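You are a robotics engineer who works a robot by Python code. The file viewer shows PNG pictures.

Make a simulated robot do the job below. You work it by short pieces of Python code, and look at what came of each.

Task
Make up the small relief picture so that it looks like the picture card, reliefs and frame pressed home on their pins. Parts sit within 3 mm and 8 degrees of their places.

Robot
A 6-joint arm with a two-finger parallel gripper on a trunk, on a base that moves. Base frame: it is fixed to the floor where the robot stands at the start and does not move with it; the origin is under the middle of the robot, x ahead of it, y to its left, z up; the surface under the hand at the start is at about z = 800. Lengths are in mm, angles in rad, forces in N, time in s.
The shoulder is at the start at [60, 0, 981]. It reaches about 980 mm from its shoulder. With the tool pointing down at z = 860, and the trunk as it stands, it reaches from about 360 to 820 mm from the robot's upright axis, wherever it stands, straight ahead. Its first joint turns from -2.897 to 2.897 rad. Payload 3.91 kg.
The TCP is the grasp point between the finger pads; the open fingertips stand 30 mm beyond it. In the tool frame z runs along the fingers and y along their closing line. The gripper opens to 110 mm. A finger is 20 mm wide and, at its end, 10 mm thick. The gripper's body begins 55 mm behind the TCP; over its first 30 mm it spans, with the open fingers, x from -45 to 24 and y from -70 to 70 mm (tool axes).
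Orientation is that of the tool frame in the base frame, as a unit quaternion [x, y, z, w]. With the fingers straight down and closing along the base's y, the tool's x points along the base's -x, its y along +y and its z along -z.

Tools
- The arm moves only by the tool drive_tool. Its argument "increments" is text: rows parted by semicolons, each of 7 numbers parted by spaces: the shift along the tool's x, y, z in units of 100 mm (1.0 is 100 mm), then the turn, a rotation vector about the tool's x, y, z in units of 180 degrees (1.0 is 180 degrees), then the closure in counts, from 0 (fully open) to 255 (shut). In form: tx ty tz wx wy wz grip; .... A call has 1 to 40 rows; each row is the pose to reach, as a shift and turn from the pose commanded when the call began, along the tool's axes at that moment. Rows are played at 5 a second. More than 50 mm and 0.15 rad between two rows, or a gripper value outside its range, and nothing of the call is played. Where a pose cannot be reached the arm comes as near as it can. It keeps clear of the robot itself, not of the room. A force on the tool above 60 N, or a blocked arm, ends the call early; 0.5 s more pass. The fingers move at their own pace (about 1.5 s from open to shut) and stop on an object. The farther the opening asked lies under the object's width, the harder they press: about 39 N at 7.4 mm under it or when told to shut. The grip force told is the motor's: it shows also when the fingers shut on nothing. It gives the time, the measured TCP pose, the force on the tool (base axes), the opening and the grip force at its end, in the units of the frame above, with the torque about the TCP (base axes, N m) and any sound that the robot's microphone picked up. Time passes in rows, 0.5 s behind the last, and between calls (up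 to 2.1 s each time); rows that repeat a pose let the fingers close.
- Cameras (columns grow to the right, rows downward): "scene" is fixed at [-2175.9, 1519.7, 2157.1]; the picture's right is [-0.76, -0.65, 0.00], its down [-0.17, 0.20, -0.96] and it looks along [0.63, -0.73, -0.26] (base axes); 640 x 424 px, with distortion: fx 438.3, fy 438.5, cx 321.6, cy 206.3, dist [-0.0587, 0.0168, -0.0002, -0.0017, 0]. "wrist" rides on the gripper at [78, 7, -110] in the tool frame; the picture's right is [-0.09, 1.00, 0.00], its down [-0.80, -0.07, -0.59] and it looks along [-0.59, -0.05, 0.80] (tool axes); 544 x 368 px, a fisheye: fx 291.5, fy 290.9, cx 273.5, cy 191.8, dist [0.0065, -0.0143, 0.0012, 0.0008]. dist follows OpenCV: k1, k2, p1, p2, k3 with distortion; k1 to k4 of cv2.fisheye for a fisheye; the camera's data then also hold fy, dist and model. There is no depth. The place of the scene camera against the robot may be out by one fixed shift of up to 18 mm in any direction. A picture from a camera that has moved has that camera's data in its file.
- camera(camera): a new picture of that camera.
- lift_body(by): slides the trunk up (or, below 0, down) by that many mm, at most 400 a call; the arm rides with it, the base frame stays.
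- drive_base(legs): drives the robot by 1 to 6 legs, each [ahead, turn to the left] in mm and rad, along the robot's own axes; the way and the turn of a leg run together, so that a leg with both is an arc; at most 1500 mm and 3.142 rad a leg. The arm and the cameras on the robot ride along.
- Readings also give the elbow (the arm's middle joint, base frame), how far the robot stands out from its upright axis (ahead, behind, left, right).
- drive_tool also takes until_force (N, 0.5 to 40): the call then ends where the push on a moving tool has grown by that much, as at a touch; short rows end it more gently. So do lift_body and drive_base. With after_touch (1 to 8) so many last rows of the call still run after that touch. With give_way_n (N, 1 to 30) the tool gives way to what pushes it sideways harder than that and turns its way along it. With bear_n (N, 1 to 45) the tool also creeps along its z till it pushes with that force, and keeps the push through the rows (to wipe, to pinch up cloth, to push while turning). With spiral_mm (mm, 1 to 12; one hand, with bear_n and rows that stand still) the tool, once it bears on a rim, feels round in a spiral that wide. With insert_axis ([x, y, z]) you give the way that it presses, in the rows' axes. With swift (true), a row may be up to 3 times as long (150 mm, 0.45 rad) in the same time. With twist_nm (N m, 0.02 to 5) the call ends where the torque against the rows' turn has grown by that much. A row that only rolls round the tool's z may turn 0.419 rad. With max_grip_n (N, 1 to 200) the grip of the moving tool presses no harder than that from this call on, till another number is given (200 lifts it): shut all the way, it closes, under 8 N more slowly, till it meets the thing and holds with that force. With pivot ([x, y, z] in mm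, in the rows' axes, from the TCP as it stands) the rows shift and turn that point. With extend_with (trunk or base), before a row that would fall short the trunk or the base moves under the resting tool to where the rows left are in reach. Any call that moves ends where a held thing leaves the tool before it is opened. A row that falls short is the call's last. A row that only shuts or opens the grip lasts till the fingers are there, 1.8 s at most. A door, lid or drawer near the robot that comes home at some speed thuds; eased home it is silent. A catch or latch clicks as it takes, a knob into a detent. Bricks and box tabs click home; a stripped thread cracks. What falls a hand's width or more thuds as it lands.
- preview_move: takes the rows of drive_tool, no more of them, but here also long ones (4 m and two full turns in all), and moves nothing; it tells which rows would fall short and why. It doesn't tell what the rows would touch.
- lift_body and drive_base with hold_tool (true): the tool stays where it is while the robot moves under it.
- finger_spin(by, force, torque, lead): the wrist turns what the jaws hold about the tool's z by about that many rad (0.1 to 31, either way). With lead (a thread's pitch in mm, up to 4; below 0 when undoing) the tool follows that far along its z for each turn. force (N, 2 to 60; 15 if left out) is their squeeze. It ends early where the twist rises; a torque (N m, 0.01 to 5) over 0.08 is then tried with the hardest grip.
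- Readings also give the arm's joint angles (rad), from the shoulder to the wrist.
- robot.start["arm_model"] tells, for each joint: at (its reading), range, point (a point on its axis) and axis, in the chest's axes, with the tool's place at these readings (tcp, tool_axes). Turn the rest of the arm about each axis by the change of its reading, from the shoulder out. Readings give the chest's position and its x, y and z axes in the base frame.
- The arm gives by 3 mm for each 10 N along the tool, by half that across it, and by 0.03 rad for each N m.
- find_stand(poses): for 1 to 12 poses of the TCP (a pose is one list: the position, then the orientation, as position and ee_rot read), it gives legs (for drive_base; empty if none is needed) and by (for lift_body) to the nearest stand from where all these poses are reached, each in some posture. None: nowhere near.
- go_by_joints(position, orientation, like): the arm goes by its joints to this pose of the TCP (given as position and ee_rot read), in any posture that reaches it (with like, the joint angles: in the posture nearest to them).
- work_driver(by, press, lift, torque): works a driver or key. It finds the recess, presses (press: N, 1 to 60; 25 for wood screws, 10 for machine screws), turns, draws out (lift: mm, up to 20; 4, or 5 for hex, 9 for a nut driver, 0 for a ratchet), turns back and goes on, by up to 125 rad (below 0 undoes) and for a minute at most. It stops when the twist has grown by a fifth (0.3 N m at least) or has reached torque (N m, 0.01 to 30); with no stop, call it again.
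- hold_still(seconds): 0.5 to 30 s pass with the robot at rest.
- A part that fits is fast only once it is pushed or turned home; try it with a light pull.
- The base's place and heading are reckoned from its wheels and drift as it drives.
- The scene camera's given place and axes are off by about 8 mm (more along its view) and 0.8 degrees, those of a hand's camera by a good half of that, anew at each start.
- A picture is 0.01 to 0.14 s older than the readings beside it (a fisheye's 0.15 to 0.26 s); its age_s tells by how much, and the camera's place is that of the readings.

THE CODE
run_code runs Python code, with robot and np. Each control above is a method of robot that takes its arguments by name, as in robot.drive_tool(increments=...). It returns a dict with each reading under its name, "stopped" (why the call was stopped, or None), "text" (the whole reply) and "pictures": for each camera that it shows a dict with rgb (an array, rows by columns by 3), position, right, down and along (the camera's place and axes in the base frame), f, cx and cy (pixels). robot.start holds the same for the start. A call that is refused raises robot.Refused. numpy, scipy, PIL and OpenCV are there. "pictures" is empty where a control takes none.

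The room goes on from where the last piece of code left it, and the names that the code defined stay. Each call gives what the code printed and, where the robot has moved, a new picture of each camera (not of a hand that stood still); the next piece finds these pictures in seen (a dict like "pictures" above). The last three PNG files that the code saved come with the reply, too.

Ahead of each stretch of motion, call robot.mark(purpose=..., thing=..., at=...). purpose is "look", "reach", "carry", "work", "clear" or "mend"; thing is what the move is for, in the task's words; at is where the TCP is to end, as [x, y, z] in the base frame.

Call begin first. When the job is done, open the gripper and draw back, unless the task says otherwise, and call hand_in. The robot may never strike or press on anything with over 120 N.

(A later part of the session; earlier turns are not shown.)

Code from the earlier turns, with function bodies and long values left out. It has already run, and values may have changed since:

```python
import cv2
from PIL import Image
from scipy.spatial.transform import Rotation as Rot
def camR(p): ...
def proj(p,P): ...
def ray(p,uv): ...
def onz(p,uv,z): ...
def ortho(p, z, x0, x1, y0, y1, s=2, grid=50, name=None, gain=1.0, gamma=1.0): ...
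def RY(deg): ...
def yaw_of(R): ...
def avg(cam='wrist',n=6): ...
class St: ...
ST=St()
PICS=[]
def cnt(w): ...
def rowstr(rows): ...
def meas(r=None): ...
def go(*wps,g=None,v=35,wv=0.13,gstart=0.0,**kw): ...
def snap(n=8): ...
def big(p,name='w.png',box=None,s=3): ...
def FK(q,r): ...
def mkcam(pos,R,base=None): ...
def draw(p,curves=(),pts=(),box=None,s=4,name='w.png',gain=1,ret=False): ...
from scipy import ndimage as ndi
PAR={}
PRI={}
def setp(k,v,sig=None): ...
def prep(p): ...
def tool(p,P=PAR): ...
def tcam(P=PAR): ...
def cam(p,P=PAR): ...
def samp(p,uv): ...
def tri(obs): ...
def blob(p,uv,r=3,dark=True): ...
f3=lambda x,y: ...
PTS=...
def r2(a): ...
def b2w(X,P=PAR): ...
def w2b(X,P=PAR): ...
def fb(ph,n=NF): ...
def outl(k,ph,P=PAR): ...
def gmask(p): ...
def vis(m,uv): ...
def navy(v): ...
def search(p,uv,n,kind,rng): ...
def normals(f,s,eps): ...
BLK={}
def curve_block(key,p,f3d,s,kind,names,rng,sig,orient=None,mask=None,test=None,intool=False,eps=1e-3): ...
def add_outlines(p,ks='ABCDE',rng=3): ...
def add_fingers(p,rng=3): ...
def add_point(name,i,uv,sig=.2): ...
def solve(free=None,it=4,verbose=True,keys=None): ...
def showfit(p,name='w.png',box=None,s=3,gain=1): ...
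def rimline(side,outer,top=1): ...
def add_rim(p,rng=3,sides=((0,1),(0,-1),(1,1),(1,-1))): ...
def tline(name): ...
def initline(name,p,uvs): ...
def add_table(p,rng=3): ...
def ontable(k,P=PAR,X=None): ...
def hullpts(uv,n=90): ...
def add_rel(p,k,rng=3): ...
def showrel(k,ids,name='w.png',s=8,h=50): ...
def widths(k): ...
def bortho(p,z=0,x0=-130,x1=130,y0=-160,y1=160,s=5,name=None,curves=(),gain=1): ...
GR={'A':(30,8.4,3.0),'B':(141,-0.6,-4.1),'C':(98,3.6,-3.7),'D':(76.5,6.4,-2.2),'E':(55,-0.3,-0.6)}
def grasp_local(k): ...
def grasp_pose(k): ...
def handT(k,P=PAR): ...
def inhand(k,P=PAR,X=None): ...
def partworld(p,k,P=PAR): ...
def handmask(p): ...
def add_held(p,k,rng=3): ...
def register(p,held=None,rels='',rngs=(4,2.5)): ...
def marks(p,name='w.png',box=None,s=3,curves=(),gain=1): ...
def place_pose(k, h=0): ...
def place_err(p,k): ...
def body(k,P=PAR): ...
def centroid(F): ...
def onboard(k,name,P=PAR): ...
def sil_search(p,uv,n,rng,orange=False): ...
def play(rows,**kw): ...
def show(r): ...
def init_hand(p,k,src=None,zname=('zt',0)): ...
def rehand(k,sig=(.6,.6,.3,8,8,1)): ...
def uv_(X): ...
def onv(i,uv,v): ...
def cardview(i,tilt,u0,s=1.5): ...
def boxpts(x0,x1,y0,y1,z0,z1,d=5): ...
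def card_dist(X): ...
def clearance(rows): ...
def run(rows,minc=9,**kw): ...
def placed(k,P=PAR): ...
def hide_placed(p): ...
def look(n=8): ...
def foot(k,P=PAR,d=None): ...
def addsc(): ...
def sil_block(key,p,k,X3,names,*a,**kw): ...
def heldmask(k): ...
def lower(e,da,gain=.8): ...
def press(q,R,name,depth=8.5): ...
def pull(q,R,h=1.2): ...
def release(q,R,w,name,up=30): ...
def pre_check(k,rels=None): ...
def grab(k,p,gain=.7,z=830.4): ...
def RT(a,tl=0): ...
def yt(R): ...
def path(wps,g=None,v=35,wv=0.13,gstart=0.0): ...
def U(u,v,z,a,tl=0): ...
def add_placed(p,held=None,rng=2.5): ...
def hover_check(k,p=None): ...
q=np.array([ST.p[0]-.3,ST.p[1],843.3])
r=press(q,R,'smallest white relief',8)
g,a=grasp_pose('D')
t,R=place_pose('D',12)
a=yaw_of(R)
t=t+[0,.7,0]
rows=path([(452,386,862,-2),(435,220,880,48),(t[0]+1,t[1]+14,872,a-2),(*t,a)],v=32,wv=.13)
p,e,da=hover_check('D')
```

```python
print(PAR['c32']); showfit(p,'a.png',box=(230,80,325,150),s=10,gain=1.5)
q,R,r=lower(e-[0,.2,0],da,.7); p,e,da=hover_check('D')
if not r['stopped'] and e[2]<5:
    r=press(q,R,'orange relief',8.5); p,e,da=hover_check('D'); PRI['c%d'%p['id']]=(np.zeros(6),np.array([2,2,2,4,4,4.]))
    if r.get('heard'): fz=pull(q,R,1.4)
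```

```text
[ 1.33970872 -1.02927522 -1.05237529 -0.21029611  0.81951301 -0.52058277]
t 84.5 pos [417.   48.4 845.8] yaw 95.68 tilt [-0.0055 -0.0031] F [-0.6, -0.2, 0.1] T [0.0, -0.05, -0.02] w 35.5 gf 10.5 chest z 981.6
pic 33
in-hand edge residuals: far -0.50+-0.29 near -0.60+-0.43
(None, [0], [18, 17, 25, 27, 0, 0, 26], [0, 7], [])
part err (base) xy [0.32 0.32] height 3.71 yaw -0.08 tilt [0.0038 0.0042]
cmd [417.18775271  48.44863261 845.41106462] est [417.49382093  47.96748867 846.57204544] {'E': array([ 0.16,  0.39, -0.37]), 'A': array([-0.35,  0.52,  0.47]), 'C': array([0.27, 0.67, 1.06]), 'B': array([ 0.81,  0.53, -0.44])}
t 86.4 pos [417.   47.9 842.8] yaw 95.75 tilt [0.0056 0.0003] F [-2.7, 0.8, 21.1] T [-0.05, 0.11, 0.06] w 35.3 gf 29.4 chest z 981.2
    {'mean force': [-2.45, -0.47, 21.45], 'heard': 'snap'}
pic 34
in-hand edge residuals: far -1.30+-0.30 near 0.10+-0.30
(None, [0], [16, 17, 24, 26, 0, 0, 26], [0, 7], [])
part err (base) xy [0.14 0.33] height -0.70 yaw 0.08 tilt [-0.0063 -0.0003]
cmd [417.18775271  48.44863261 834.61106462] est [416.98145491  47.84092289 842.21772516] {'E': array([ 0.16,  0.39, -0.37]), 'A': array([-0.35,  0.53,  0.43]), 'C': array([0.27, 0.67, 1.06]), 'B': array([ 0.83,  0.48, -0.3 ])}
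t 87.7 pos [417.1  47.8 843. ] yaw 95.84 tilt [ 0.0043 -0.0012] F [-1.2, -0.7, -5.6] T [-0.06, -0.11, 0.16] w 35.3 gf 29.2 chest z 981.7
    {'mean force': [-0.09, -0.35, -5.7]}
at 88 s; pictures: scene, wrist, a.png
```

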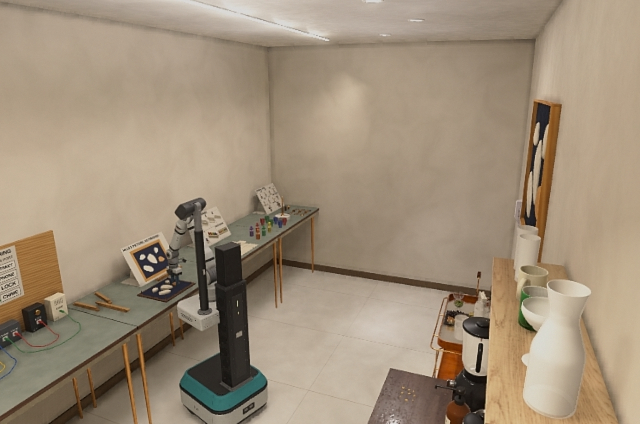

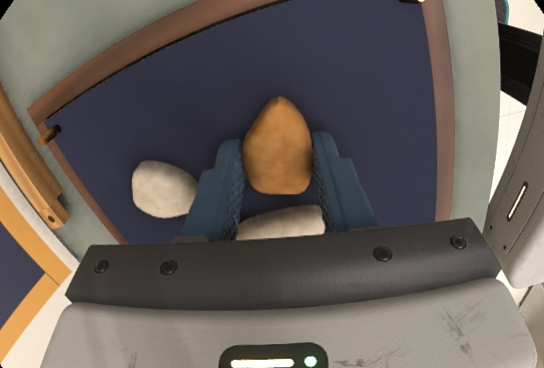

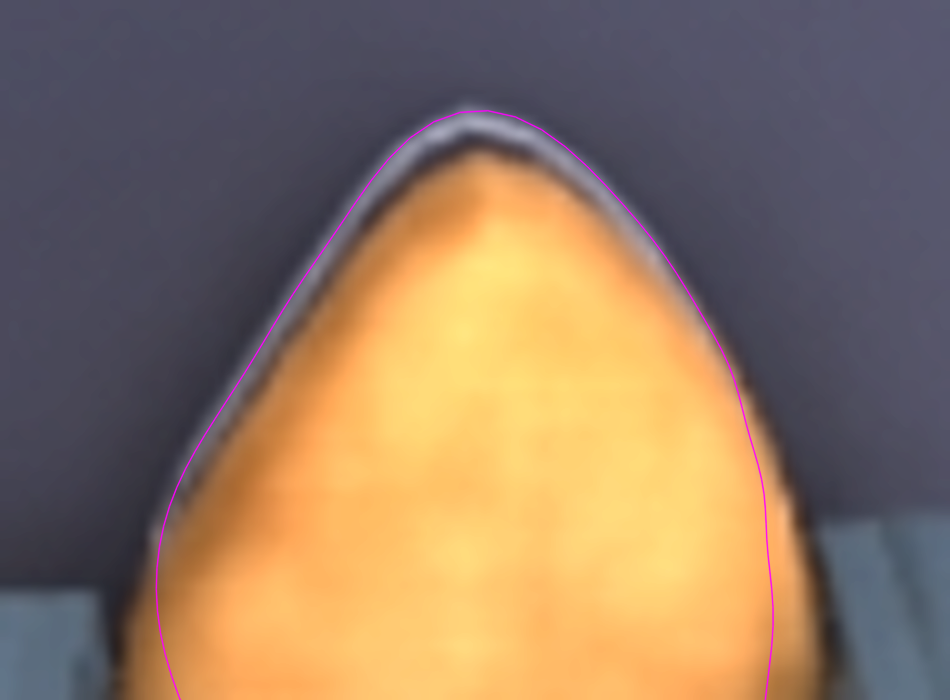

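```python
def crop(i,c,h=32,s=8,**kw):
    c=np.clip(np.round(c).astype(int),h,[544-h,368-h]); return draw(PICS[i],box=(c[0]-h,c[1]-h,c[0]+h,c[1]+h),s=s,ret=True,**kw)
T=[crop(14,(430,185)),crop(19,(440,198)),crop(30,(402,200)),crop(30,(514,130)),crop(26,(140,205)),crop(2,(318,218))]
Image.fromarray(np.vstack([np.hstack(T[:3]),np.hstack(T[3:])])).save('a.png')
PTS['S1a']=[(0,blob(PICS[0],f3(1523,312))),(19,blob(PICS[19],f3(1345,573),5)),(30,blob(PICS[30],f3(1203,571),6)),(31,blob(PICS[31],f3(1247,647),6))]
PTS['S2a']=[(0,blob(PICS[0],f3(1619,269))),(19,blob(PICS[19],f3(1580,597),4)),(30,blob(PICS[30],f3(1544,373),5)),(31,blob(PICS[31],f3(1611,432),6))]
PTS['S1b']=[(0,f3(1455,561)),(14,blob(PICS[14],f3(1275,581),5))]
for k in('S1a','S1b','S2a'): print(k,tri(PTS[k]))
print('L1a',tri(PTS['L1a']+[(28,blob(PICS[28],(141,230),5)),(33,blob(PICS[33],proj(cam(PICS[33]),PAR['L1a']),5))]))
print('L2a',PAR['L2a'])
print('L1b',onz(cam(PICS[0]),blob(PICS[0],f3(585,593)),821.5),'L2b',onz(cam(PICS[0]),blob(PICS[0],f3(1574,382)),821.5))
```

```text
S1a (array([511.09416974, 473.15220834, 809.21531568]), [array([ 0.03, -0.16]), array([-0.19,  0.31]), array([ 0.91, -0.38]), array([-1.09,  0.46])])
S1b (array([713.88736572, 477.82325975, 808.37394535]), [array([ 0.58, -0.05]), array([-1.86, -0.32])])
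S2a (array([471.24802793, 568.89970978, 809.5088467 ]), [array([ 0.04, -0.31]), array([-0.2 ,  0.31]), array([ 0.6 , -0.31]), array([-0.77,  0.77])])
L1a (array([586.77582747,  94.60852888, 820.83178517]), [array([0.01, 0.08]), array([ 0.11, -0.17]), array([-0.05,  0.19]), array([-0.06, -0.05])])
L2a [310.10303224 451.17856298 820.44238334]
L1b [[ 667.81372173 -150.57857406  821.5       ]] L2b [[554.9485001  532.86644256 821.5       ]]
at 88 s; pictures: a.png
```

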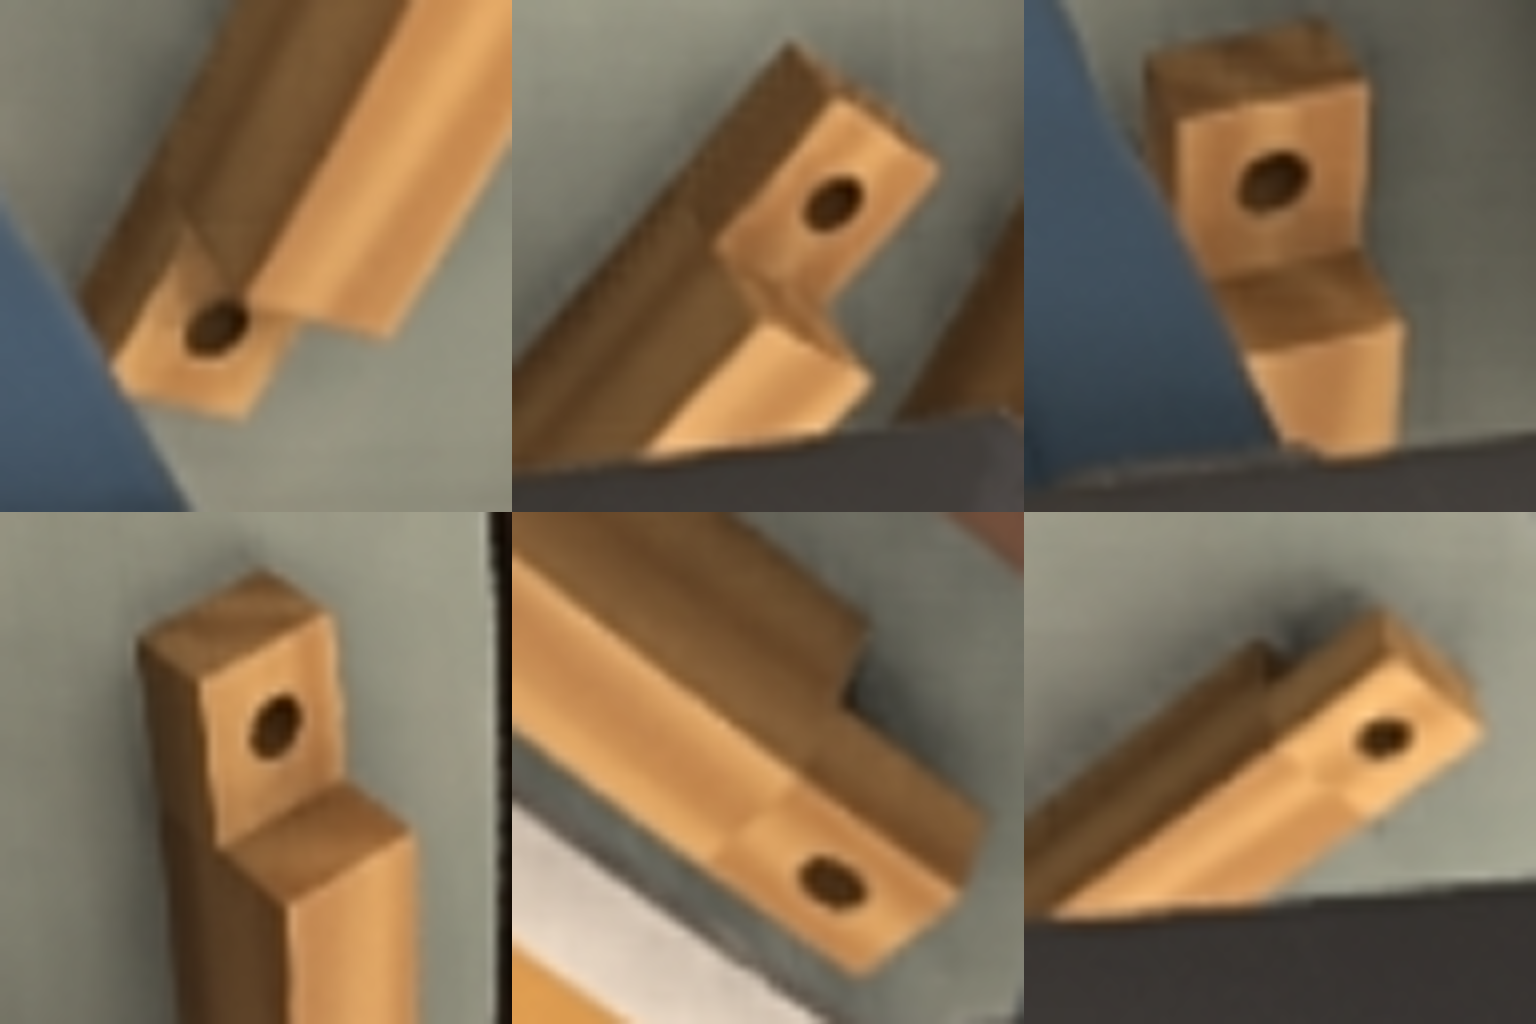

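```python
setp('bar',[18,20.5,10,9,9.3,3.3,.2],[1,1.5,1,1,1,.5,.2])  # width,height,lap,end,shoulder,hole r,disc lift
setp('pins',[101,129,0,0,0],[2,2,2,2,5])
def pinpos(sx,sy,P=PAR):
    a=P['pins']; return r2(a[4]*1e-3)@[sx*a[0],sy*a[1]]+a[2:4]
def bar_prof(k,P=PAR):
    W,H,l,e,s=P['bar'][:5]; h=P['pins'][0 if k[0]=='S' else 1]
    if k[0]=='S': return np.array([[-h-e,0],[h+e,0],[h+e,l],[h-s,l],[h-s,H],[-h+s,H],[-h+s,l],[-h-e,l]])
    return np.array([[-h-e,H],[h+e,H],[h+e,H-l],[h-s,H-l],[h-s,0],[-h+s,0],[-h+s,H-l],[-h-e,H-l]])
def bar_verts(k,P=PAR):
    pr=bar_prof(k,P); w=P['bar'][0]/2; return np.array([[x,y,z] for y in(-w,w) for x,z in pr])
EDG=np.array([(o+i,o+(i+1)%8) for o in(0,8) for i in range(8)]+[(i,i+8) for i in range(8)])
def bar_boxes(k):
    pr=bar_prof(k); w=PAR['bar'][0]/2
    return [(np.array([pr[0,0],-w,min(pr[0,1],pr[2,1])]),np.array([pr[1,0],w,max(pr[0,1],pr[2,1])])),(np.array([pr[5,0],-w,0]),np.array([pr[4,0],w,PAR['bar'][1]]))]
def hits(k,o,X,grow=-.05):
    d=X-o; out=np.zeros(len(X),bool)
    for lo,hi in bar_boxes(k):
        t1=(lo-grow-o)/(d+1e-12); t2=(hi+grow-o)/(d+1e-12); tn=np.minimum(t1,t2).max(1); tf=np.maximum(t1,t2).min(1)
        out|=(tn<tf)&(tn<1)&(tf>0)
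    return out
def tabT(k):
    return lambda P:(np.array([*P['t'+k][:2],P['zt'][0]]),Rot.from_euler('z',P['t'+k][2],degrees=True))
def csearch(p,uv,n,rng):
    t=np.arange(-rng-3,rng+3.01,.1); V=samp(p,uv[:,None,:]+t[None,:,None]*n[:,None,:]); N=np.arange(len(uv))
    s=np.linalg.norm(ndi.gaussian_filter1d(V,6,axis=1,order=1),axis=-1)*10
    i=np.argmax(np.where(np.abs(t)<=rng,s,-1),1); a=V[N,i-25]; b=V[N,i+25]
    wood=lambda v:(v[:,0]>1.15*v[:,1])&(v[:,0]>1.6*v[:,2])
    return uv+t[i][:,None]*n,(np.abs(t[i])<rng-.15)&(s[N,i]>14)&(wood(a)|wood(b)),a,b
def add_bar(p,k,T,names,tag,rng=3,mask=None,occ=(),intool=False,sig=.8):
    getc=(lambda P:tcam(P)) if intool else (lambda P:cam(p,P))
    c=getc(PAR); t,R=T(PAR); V=bar_verts(k); mask=gmask(p) if mask is None else mask; o=R.inv().apply(c['position']-t)
    names=['he']+([] if intool else ['c%d'%p['id']])+['bar','pins']+names
    def seen_(Xl):
        ok=~hits(k,o,Xl); Xw=t+R.apply(Xl)
        for k2,T2 in occ:
            t2,R2=T2(PAR); ok&=~hits(k2,R2.inv().apply(c['position']-t2),R2.inv().apply(Xw-t2),2.5)
        return ok&vis(mask,proj(c,Xw))
    ei=[];fr=[]
    for j,(a,b) in enumerate(EDG):
        L=np.linalg.norm(V[a]-V[b]); f=np.linspace(0,1,200); uv=proj(c,t+R.apply(V[a]+f[:,None]*(V[b]-V[a]))); s=np.r_[0,np.cumsum(np.linalg.norm(np.diff(uv,axis=0),axis=1))]
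        if s[-1]<7: continue
        ss=np.linspace(3,s[-1]-3,max(1,int(s[-1]/(8 if L>50 else 3)))); ei+=[j]*len(ss); fr+=list(np.interp(ss,s,f))
    ei=np.array(ei,int); fr=np.array(fr); cntE=0; BLK.pop((p['id'],tag+k),None)
    def pts(P,ei,fr):
        V=bar_verts(k,P); return V[EDG[ei,0]]*(1-fr[:,None])+V[EDG[ei,1]]*fr[:,None]
    ok=seen_(pts(PAR,ei,fr)); ei=ei[ok]; fr=fr[ok]
    if len(ei)>3:
        uv,n=normals(lambda f:proj(c,t+R.apply(pts(PAR,ei,f))),fr,1e-3)
        # drop samples that have another visible edge close by across them
        D=uv[None]-uv[:,None]; dn=np.abs((D*n[:,None]).sum(-1)); dt=np.abs(D[...,0]*n[:,None,1]-D[...,1]*n[:,None,0])
        ok=~((dn<3.2)&(dt<4.5)&(ei[None]!=ei[:,None])&(np.abs(n@n.T)>.9)).any(1)
        m,ok2,_,_=csearch(p,uv,n,rng); ok&=ok2
        if ok.sum()>3:
            def f(P,ei=ei[ok],fr=fr[ok],m=m[ok],n=n[ok]):
                t,R=T(P); return ((proj(getc(P),t+R.apply(pts(P,ei,fr)))-m)*n).sum(1)
            BLK[(p['id'],tag+k)]=dict(f=f,names=names,sig=sig,m=m[ok],pic=p['id'],ei=ei[ok]); cntE=int(ok.sum())
    nh=[]
    for sg in(-1,1):
        BLK.pop((p['id'],tag+k,sg),None)
        def circ(s,P,sg=sg):
            b=P['bar']; return np.c_[sg*P['pins'][0 if k[0]=='S' else 1]+b[5]*np.cos(s),b[5]*np.sin(s),0*s+(b[2] if k[0]=='S' else b[1])+b[6]]
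        s=np.linspace(0,2*np.pi,16,endpoint=False); ok=seen_(circ(s,PAR)+[0,0,.3])
        if ok.sum()<13: nh.append(0); continue
        s=s[ok]; uv,n=normals(lambda s:proj(c,t+R.apply(circ(s,PAR))),s,1e-3); cc=uv.mean(0); n*=np.sign(((uv-cc)*n).sum(1))[:,None]; rp=np.linalg.norm(uv-cc,axis=1).mean()
        m,ok,a,b=search(p,uv,n,'up',min(rng,max(1.5,rp)))
        if ok.sum()<11: nh.append(0); continue
        def f(P,s=s[ok],m=m[ok],n=n[ok],circ=circ):
            t,R=T(P); r=((proj(getc(P),t+R.apply(circ(s,P)))-m)*n).sum(1); return r-.8*r.mean()
        BLK[(p['id'],tag+k,sg)]=dict(f=f,names=names,sig=.4,m=m[ok],pic=p['id']); nh.append(int(ok.sum()))
    return cntE,nh
def two(a,b): a=np.array(a);b=np.array(b); d=b-a; return [*((a+b)/2),np.degrees(np.arctan2(d[1],d[0]))]
setp('tS1',two((511.1,473.2),(713.5,477.6))); setp('tS2',two((471.2,568.9),np.array((471.2,568.9))+202*np.array([np.cos(.3),np.sin(.3)])))
setp('tL1',two((586.8,94.6),(667.8,-150.6))); setp('tL2',two((310.1,451.2),(555,533)))
LOOSE=['S1','S2','L1','L2']
def add_loose(p,rng=3,ks=None):
    return {k:add_bar(p,k,tabT(k),['t'+k,'zt'],'t',rng,occ=[(j,tabT(j)) for j in LOOSE if j!=k]) for k in (ks or LOOSE)}
def add_pins(p,rng=3,zs=(2,3.5,5,6.5,8,9.5,11,12.5,14,15.5),which=((1,1),(1,-1),(-1,1),(-1,-1)),mask=None):
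    c=cam(p); mask=gmask(p) if mask is None else mask; out=[]
    for sx,sy in which:
        key=(p['id'],'pin',sx,sy); BLK.pop(key,None)
        f3d=lambda s,P,sx=sx,sy=sy:b2w(np.c_[np.tile(pinpos(sx,sy,P),(len(s),1)),s],P)
        s=np.array(zs,float); X=f3d(s,PAR); uv,n=normals(lambda s:proj(c,f3d(s,PAR)),s,1e-2)
        dv=X[0]-c['position']; lat=np.cross(dv,[0,0,1]); lat/=np.linalg.norm(lat); rp=np.abs(((proj(c,X+3*lat)-uv)*n).sum(1))
        if np.linalg.norm(uv[-1]-uv[0])<4: out.append(0); continue
        ok=vis(mask,uv+n*(rp[:,None]+2))&vis(mask,uv-n*(rp[:,None]+2)); mid=[]
        t=np.arange(-14,14.01,.1); V=samp(p,uv[:,None,:]+t[None,:,None]*n[:,None,:]); G=np.linalg.norm(ndi.gaussian_filter1d(V,5,axis=1,order=1),axis=-1)*10
        Gb=ndi.gaussian_filter1d(V[...,2],6,axis=1,order=1)*10
        for j in range(len(s)):
            ds=np.arange(-rng,rng+.01,.1); sc=np.interp(ds+rp[j],t,Gb[j])-np.interp(ds-rp[j],t,Gb[j]); d=ds[np.argmax(sc)]
            il=np.argmax(np.where(np.abs(t-(d-rp[j]))<1.05,-Gb[j],-1e9)); ir=np.argmax(np.where(np.abs(t-(d+rp[j]))<1.05,Gb[j],-1e9))
            a=V[j,max(il-22,0)]; b=V[j,min(ir+22,len(t)-1)]
            ok[j]&=(-Gb[j,il]>5)&(Gb[j,ir]>5)&(np.abs(a-b).max()<25)&(abs(t[ir]-t[il]-2*rp[j])<1.3); mid.append((t[il]+t[ir])/2)
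        if ok.sum()<2: out.append(0); continue
        m=uv+np.array(mid)[:,None]*n
        BLK[key]=dict(f=lambda P,s=s[ok],m=m[ok],n=n[ok],f3d=f3d:((proj(cam(p,P),f3d(s,P))-m)*n).sum(1),names=['he','c%d'%p['id'],'board','pins'],sig=.4,m=m[ok],pic=p['id']); out.append(int(ok.sum()))
    return out
for key in [k for k in BLK if k[1] in('L1a','L2a')]: BLK.pop(key)
use={0:None,1:['L1','L2'],2:['L2'],14:['S1'],15:['S1'],16:['L1','L2'],19:['S1','S2','L2'],20:['S1','S2','L2'],28:['L1'],30:None,31:None,32:['L1'],33:['L1']}
for rng in(5,3,2):
    for i,ks in use.items():
        o=add_loose(PICS[i],rng,ks)
        if rng==2: print(i,o)
    solve(['t'+k for k in LOOSE]+(['bar'] if rng<5 else []),verbose=False)
for i in(0,1,2,3,4,5,9,11,16,17,21,22,24,25,28,30,31,32,33): print(i,add_pins(PICS[i]),end=' ')
print(); solve(verbose=['zt','board','he','sc','bar','pins','bsz','rim','crad']+['t'+k for k in LOOSE],it=4)
def barcurves(c,k,T):
    t,R=T(PAR); V=bar_verts(k); f=np.linspace(0,1,25)[:,None]; b=PAR['bar']; s=np.linspace(0,2*np.pi,25)
    return [proj(c,t+R.apply(V[a]+f*(V[b_]-V[a]))) for a,b_ in EDG]+[proj(c,t+R.apply(np.c_[sg*PAR['pins'][0 if k[0]=='S' else 1]+b[5]*np.cos(s),b[5]*np.sin(s),0*s+(b[2] if k[0]=='S' else b[1])+b[6]])) for sg in(-1,1)]
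marks(PICS[30],'a.png')
def pincurves(c,sx,sy,z0=0):
    s=np.linspace(0,2*np.pi,25); q=pinpos(sx,sy)
    return [proj(c,b2w(np.c_[q[0]+r*np.cos(s),q[1]+r*np.sin(s),0*s+z])) for r,z in((3,z0),(2.1,19))]
T=[]
for i,sx,sy in((21,1,1),(21,-1,1),(24,1,1),(30,1,1),(28,1,-1),(16,1,-1),(5,-1,1),(0,-1,-1)):
    c=cam(PICS[i]); T.append(crop(i,proj(c,b2w([*pinpos(sx,sy),9])),20,10,curves=pincurves(c,sx,sy),gain=1.5))
Image.fromarray(np.vstack([np.hstack(T[:4]),np.hstack(T[4:])])).save('b.png')
```

```text
0 {'S1': (32, [16, 0]), 'S2': (17, [16, 0]), 'L1': (48, [16, 16]), 'L2': (44, [0, 16])}
1 {'L1': (62, [16, 0]), 'L2': (0, [0, 0])}
2 {'L2': (29, [16, 0])}
14 {'S1': (78, [0, 0])}
15 {'S1': (78, [0, 0])}
16 {'L1': (24, [0, 0]), 'L2': (18, [16, 0])}
19 {'S1': (34, [16, 0]), 'S2': (45, [16, 0]), 'L2': (55, [0, 0])}
20 {'S1': (10, [0, 0]), 'S2': (28, [0, 0]), 'L2': (31, [0, 0])}
28 {'L1': (77, [16, 0])}
30 {'S1': (15, [0, 0]), 'S2': (94, [16, 0]), 'L1': (19, [0, 16]), 'L2': (58, [0, 0])}
31 {'S1': (28, [0, 0]), 'S2': (69, [16, 0]), 'L1': (19, [0, 0]), 'L2': (59, [0, 0])}
32 {'L1': (61, [16, 0])}
33 {'L1': (54, [16, 0])}
0 [10, 0, 0, 0] 1 [8, 10, 9, 0] 2 [6, 0, 0, 0] 3 [10, 0, 0, 0] 4 [9, 0, 0, 0] 5 [0, 0, 9, 0] 9 [0, 0, 10, 0] 11 [0, 0, 10, 0] 16 [0, 5, 10, 0] 17 [0, 3, 6, 0] 21 [9, 0, 8, 0] 22 [8, 0, 5, 0] 24 [9, 0, 0, 5] 25 [10, 0, 0, 3] 28 [0, 6, 9, 0] 30 [8, 8, 0, 0] 31 [4, 4, 0, 0] 32 [0, 6, 0, 0] 33 [0, 7, 0, 0] 
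median |r| 0.121 n 13539 step 0.213
  bar [17.94 21.46 10.25  8.91  9.55  3.28  0.08] +- [0.07 0.07 0.1  0.1  0.11 0.12 0.07]
  board [414.41 117.14 811.66 323.9 ] +- [0.14 0.14 0.34 0.79]
  bsz [110.03 137.87] +- [0.08 0.11]
  crad [413.98 116.68 807.23 326.36] +- [0.14 0.14 0.35 0.71]
  he [-3.79 -1.83  3.82 -3.45 -0.5   9.58] +- [0.14 0.08 0.34 0.37 0.44 0.68]
  pins [101.52 129.27  -0.24   0.25  -0.36] +- [0.08 0.09 0.08 0.07 0.58]
  rim [125.18 153.14] +- [0.09 0.11]
  sc [3.49] +- [0.17]
  tL1 [627.41 -28.19 -71.53] +- [0.25 0.24 0.06]
  tL2 [432.32 491.83  18.72] +- [0.26 0.26 0.07]
  tS1 [612.04 474.98   1.61] +- [0.27 0.27 0.09]
  tS2 [566.77 601.44  19.36] +- [0.33 0.4  0.11]
  zt [799.69] +- [0.35]
at 88 s; pictures: a.png, b.png
```

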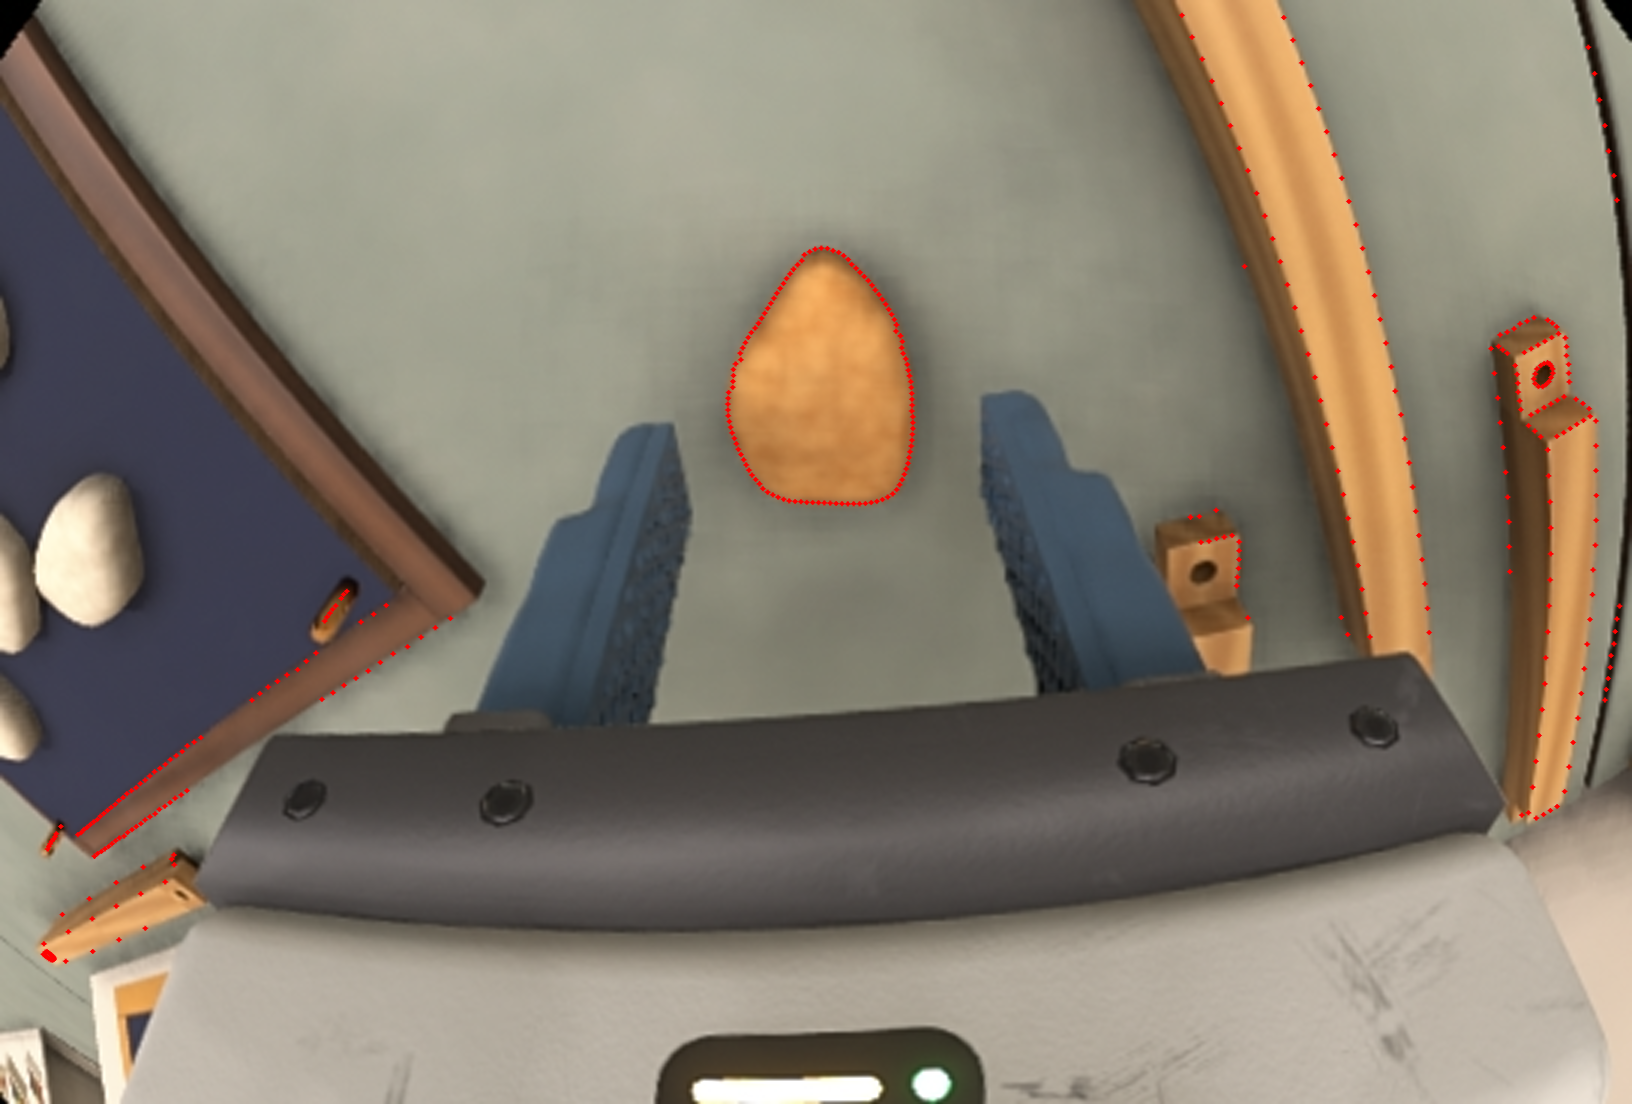

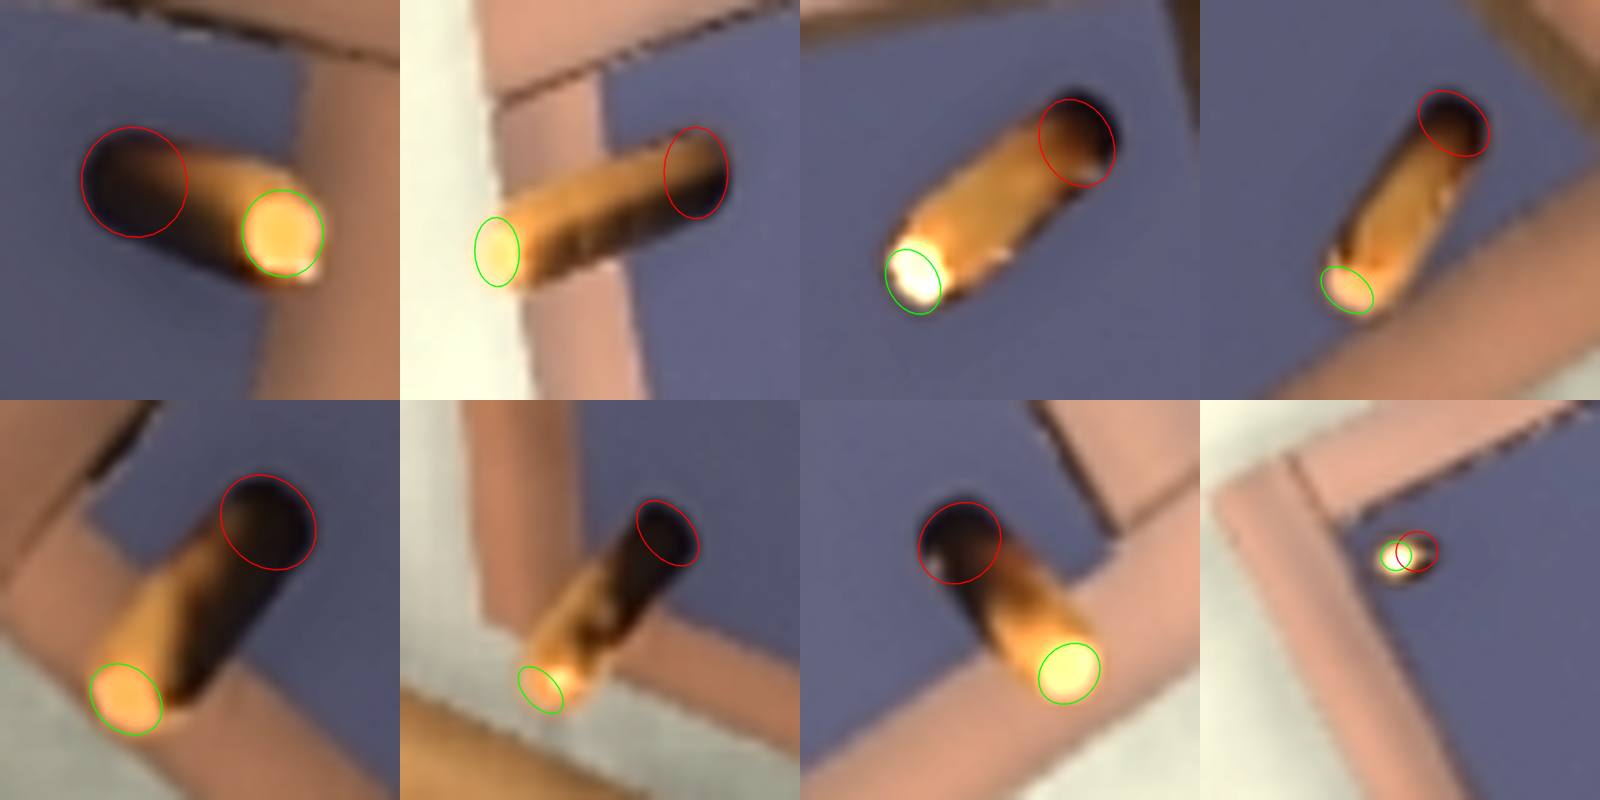

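```python
print(proj(tcam(),[[71.5,0,22.7],[75,0,22.7],[71.5,15,50],[71.5,-15,50]]))
release(q+[0,0,-.5],R,43,'orange relief'); OPEN=''; DONE='EACBD'; setp('pD',[0,0,0],[2,2,3])
def bar_grasp(k,off,flip=0):
    x,y,a=PAR['t'+k]; return np.array([x,y])+r2(np.radians(a))@[off,0],a+flip
g,a=bar_grasp('S1',-31); print(g,a)
robot.mark(purpose='reach',thing='first short frame bar',at=[float(g[0]),float(g[1]),833])
rows=path([(q[0],q[1]+1,873,93),(470,260,898,48),(g[0]-8,g[1]-14,880,a+3),(g[0],g[1]+.5,864,a)],g=cnt(36),gstart=.3,v=38,wv=.13); rows.append(rows[-1]); run(rows)
p=look()
for rng in(5,3,2):
    o=add_loose(p,rng),add_table(p,rng),add_rim(p,rng),add_pins(p),add_placed(p); solve(['c%d'%p['id']],verbose=False)
print(o); solve(['c%d'%p['id'],'tS1','tS2','tL2']); t,Rr=tool(p); print(t,yaw_of(Rr),ST.p,bar_grasp('S1',-31)); marks(p)
```

```text
[[260.61276619  13.35357368]
 [259.70629663   5.53409926]
 [292.38796813   9.4939164 ]
 [233.23923929  15.76926575]]
t 88.6 pos [416.7  48.5 845.1] yaw 95.84 tilt [-0.0025 -0.0058] F [1.3, 0.1, 0.2] T [0.03, 0.02, -0.01] w 42.9 gf 0.0 chest z 981.8
[581.05274466 474.11060345] 1.6083537876943896
17 rows {'body': 94.3, 'upper': 105.5, 'cam': 186.6, 'wrist': 130.8, 'fing': 105.1}
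t 92.4 pos [581.7 474.1 864.3] yaw 1.60 tilt [ 0.0041 -0.0039] F [-0.1, -0.1, 0.0] T [0.01, -0.02, 0.02] w 36.2 gf 0.1 chest z 981.7
pic 35
({'S1': (69, [16, 0]), 'S2': (65, [0, 0]), 'L1': (0, [0, 0]), 'L2': (35, [0, 16])}, [21, 0], [0, 0, 0, 0], [0, 0, 0, 0], [0, 0, 0, 0, 0])
median |r| 0.109 n 1188 step 0.003
  c35 [-0.71  0.57 -0.13  0.71  0.95 -0.21] +- [0.11 0.09 0.21 1.17 1.34 0.85]
  tS1 [612.   474.98   1.62] +- [0.07 0.05 0.04]
  tS2 [566.73 601.53  19.42] +- [0.07 0.09 0.06]
  tL2 [432.45 491.87  18.7 ] +- [0.09 0.05 0.03]
[581.42150926 474.59659992 864.59270471] 1.6663016864742213 [581.05274466 474.61060345 864.        ] (array([581.01432796, 474.10153067]), np.float64(1.6156941390652868))
at 92 s; pictures: scene, wrist, w.png
```

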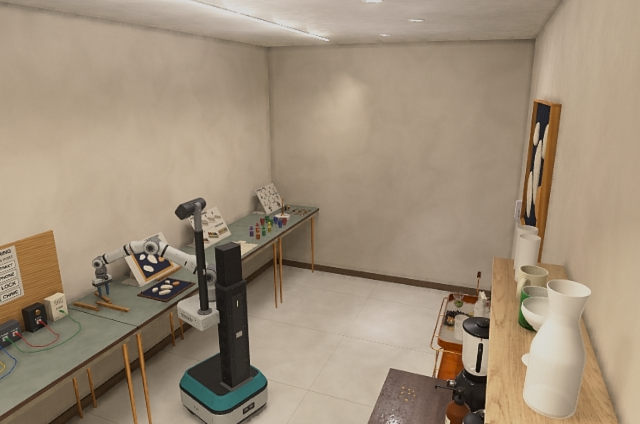

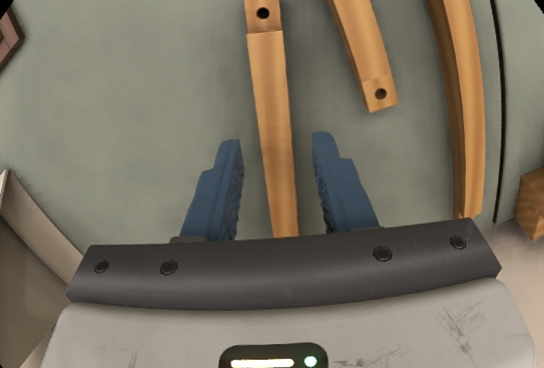

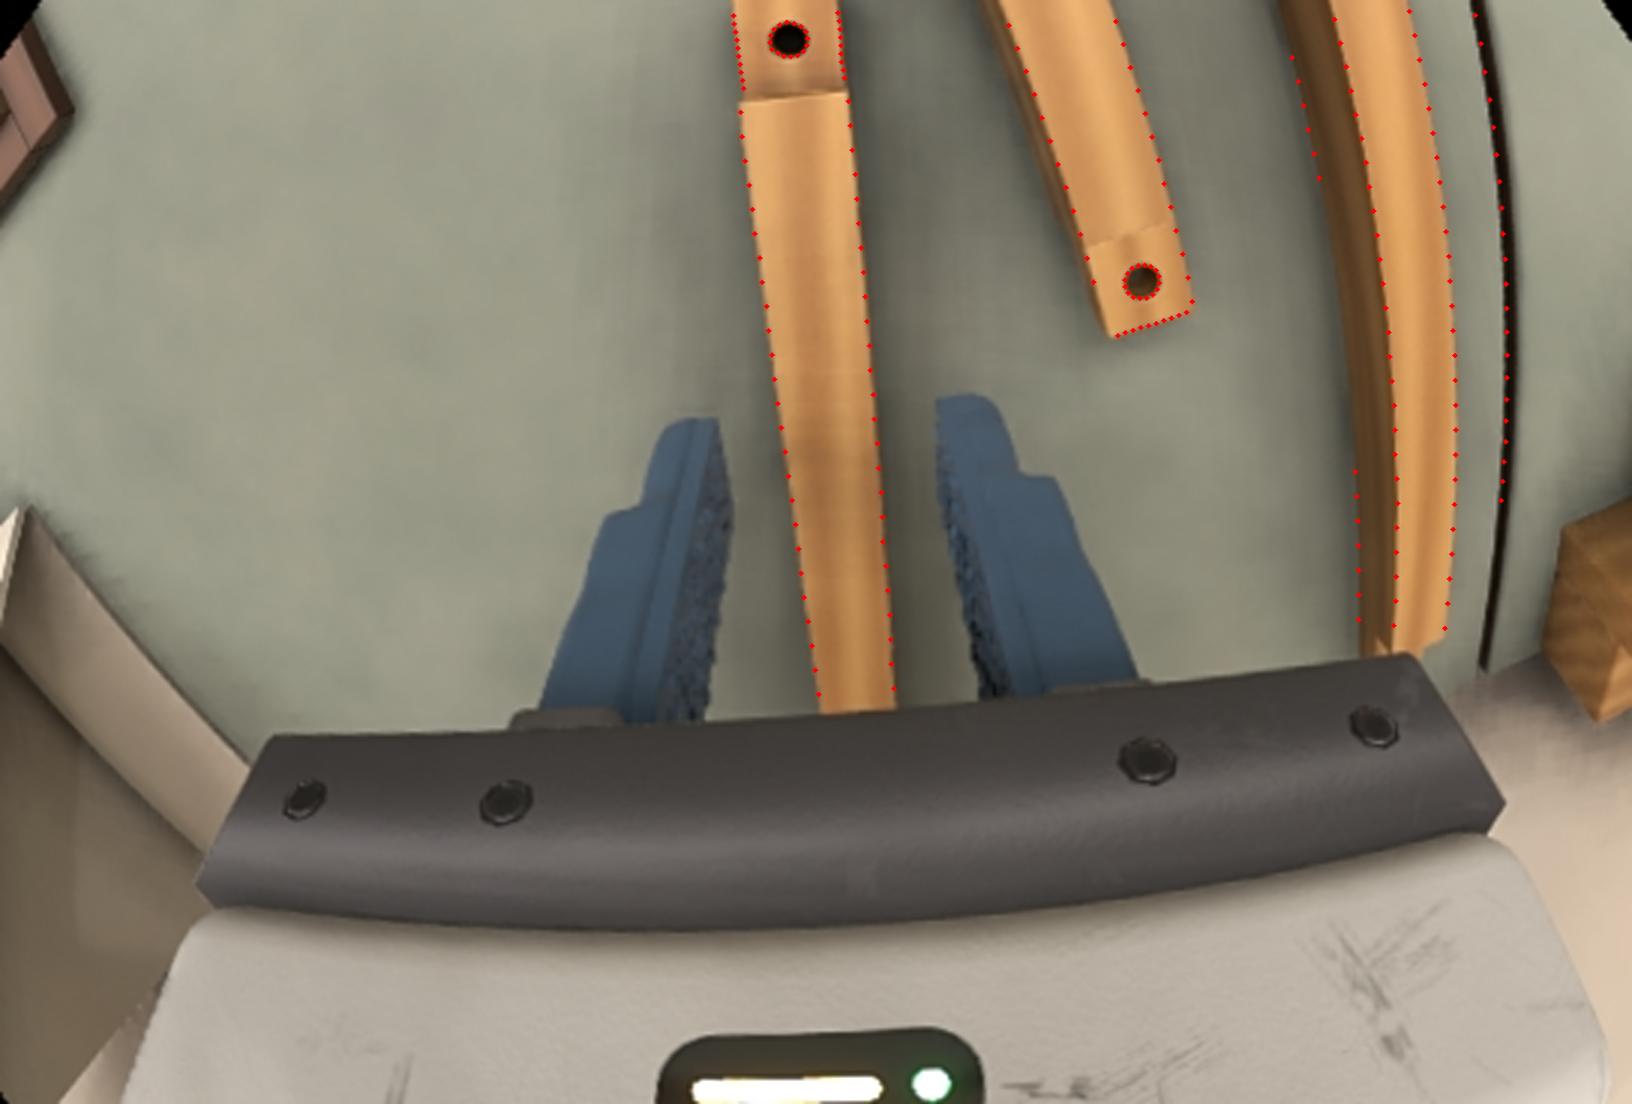

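```python
xy=ST.p[:2]+[-.3,-.35]; a=1.6
rows=path([(*xy,845,a),(*xy,833,a)],v=12); rows.append((rows[-1][0],rows[-1][1],255)); run(rows,max_grip_n=22)
def handTb(k): return lambda P:handT(k,P)
def barmask(c,k,T,d=5):
    t,R=T(PAR); hd=np.zeros((368,544),np.uint8)
    for lo,hi in bar_boxes(k):
        xs=np.linspace(lo[0],hi[0],25)
        for x0,x1 in zip(xs[:-1],xs[1:]):
            V=t+R.apply([[x,y,z] for x in(x0,x1) for y in(lo[1],hi[1]) for z in(lo[2],hi[2])])
            if ((V-c['position'])@c['along']).min()>0: cv2.fillConvexPoly(hd,cv2.convexHull(np.round(proj(c,V)).astype(np.int32)),1)
    return cv2.dilate(hd,np.ones((d,d),np.uint8))>0
def add_heldbar(p,k,rng=3):
    return add_bar(p,k,handTb(k),['h'+k],'h',rng,mask=handmask(p)&(np.arange(368)[:,None]>2),intool=True,sig=.5)
FRAME={}
def frameT(k):
    def T(P):
        s=FRAME[k]; d=P['f'+k]; c=(pinpos(*s[0],P)+pinpos(*s[1],P))/2; v=pinpos(*s[1],P)-pinpos(*s[0],P)
        return b2w(c+d[:2],P),Rot.from_euler('z',P['board'][3]*1e-3+np.arctan2(v[1],v[0])+d[2]*1e-3)
    return T
def reg_all(p,held=None,rngs=(5,3,2),free=()):
    for rng in rngs:
        hm=barmask(tcam(),held,handTb(held)) if held else np.zeros((368,544),bool)
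        fm=np.zeros((368,544),bool)
        for k in FRAME:
            if k!=held: fm|=barmask(cam(p),k,frameT(k),3)
        hide_placed(p); p['hide']=p['hide']|hm
        o=[add_heldbar(p,held,rng) if held else None,add_loose(p,rng) if LOOSE else None]
        o+=[{k:add_bar(p,k,frameT(k),['f'+k,'board'],'f',rng,occ=[(j,frameT(j)) for j in FRAME if j not in(k,held)]) for k in FRAME if k!=held}]
        p['hide']=p['hide']|fm
        o+=[add_table(p,rng),add_rim(p,rng),add_pins(p),add_placed(p,hm|fm,max(rng,2.5))]
        solve(['c%d'%p['id']]+(['h'+held] if held else [])+list(free),verbose=False,it=3)
    print(o)
p=look(); LOOSE.remove('S1'); init_hand(p,'S1'); reg_all(p,'S1'); solve(['c%d'%p['id'],'hS1']); print(tool(p)[0]); marks(p)
```

```text
5 rows {'body': 160.9, 'upper': 160.9, 'cam': 232.9, 'wrist': 172.3, 'fing': 195.1}
t 95.2 pos [582.1 473.5 833.4] yaw 1.72 tilt [-0.0019 -0.004 ] F [0.8, -0.7, -0.7] T [0.0, 0.0, -0.02] w 17.1 gf 22.8 chest z 981.7
pic 36
[(45, [16, 0]), {'S2': (69, [0, 0]), 'L1': (0, [0, 0]), 'L2': (48, [0, 16])}, {}, [21, 0], [0, 0, 0, 0], [0, 0, 0, 0], [0, 0, 0, 0, 0]]
median |r| 0.121 n 218 step 0.000
  c36 [-0.35 -0.49 -0.44  1.67 -0.    0.52] +- [0.12 0.12 0.23 1.13 1.3  1.11]
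  hS1 [ 30.55   0.04 -33.33   0.34  -2.55   0.03] +- [0.08 0.21 0.27 3.73 3.54 0.11]
[581.0641494  473.32267683 833.14159015]
at 95 s; pictures: scene, wrist, w.png
```

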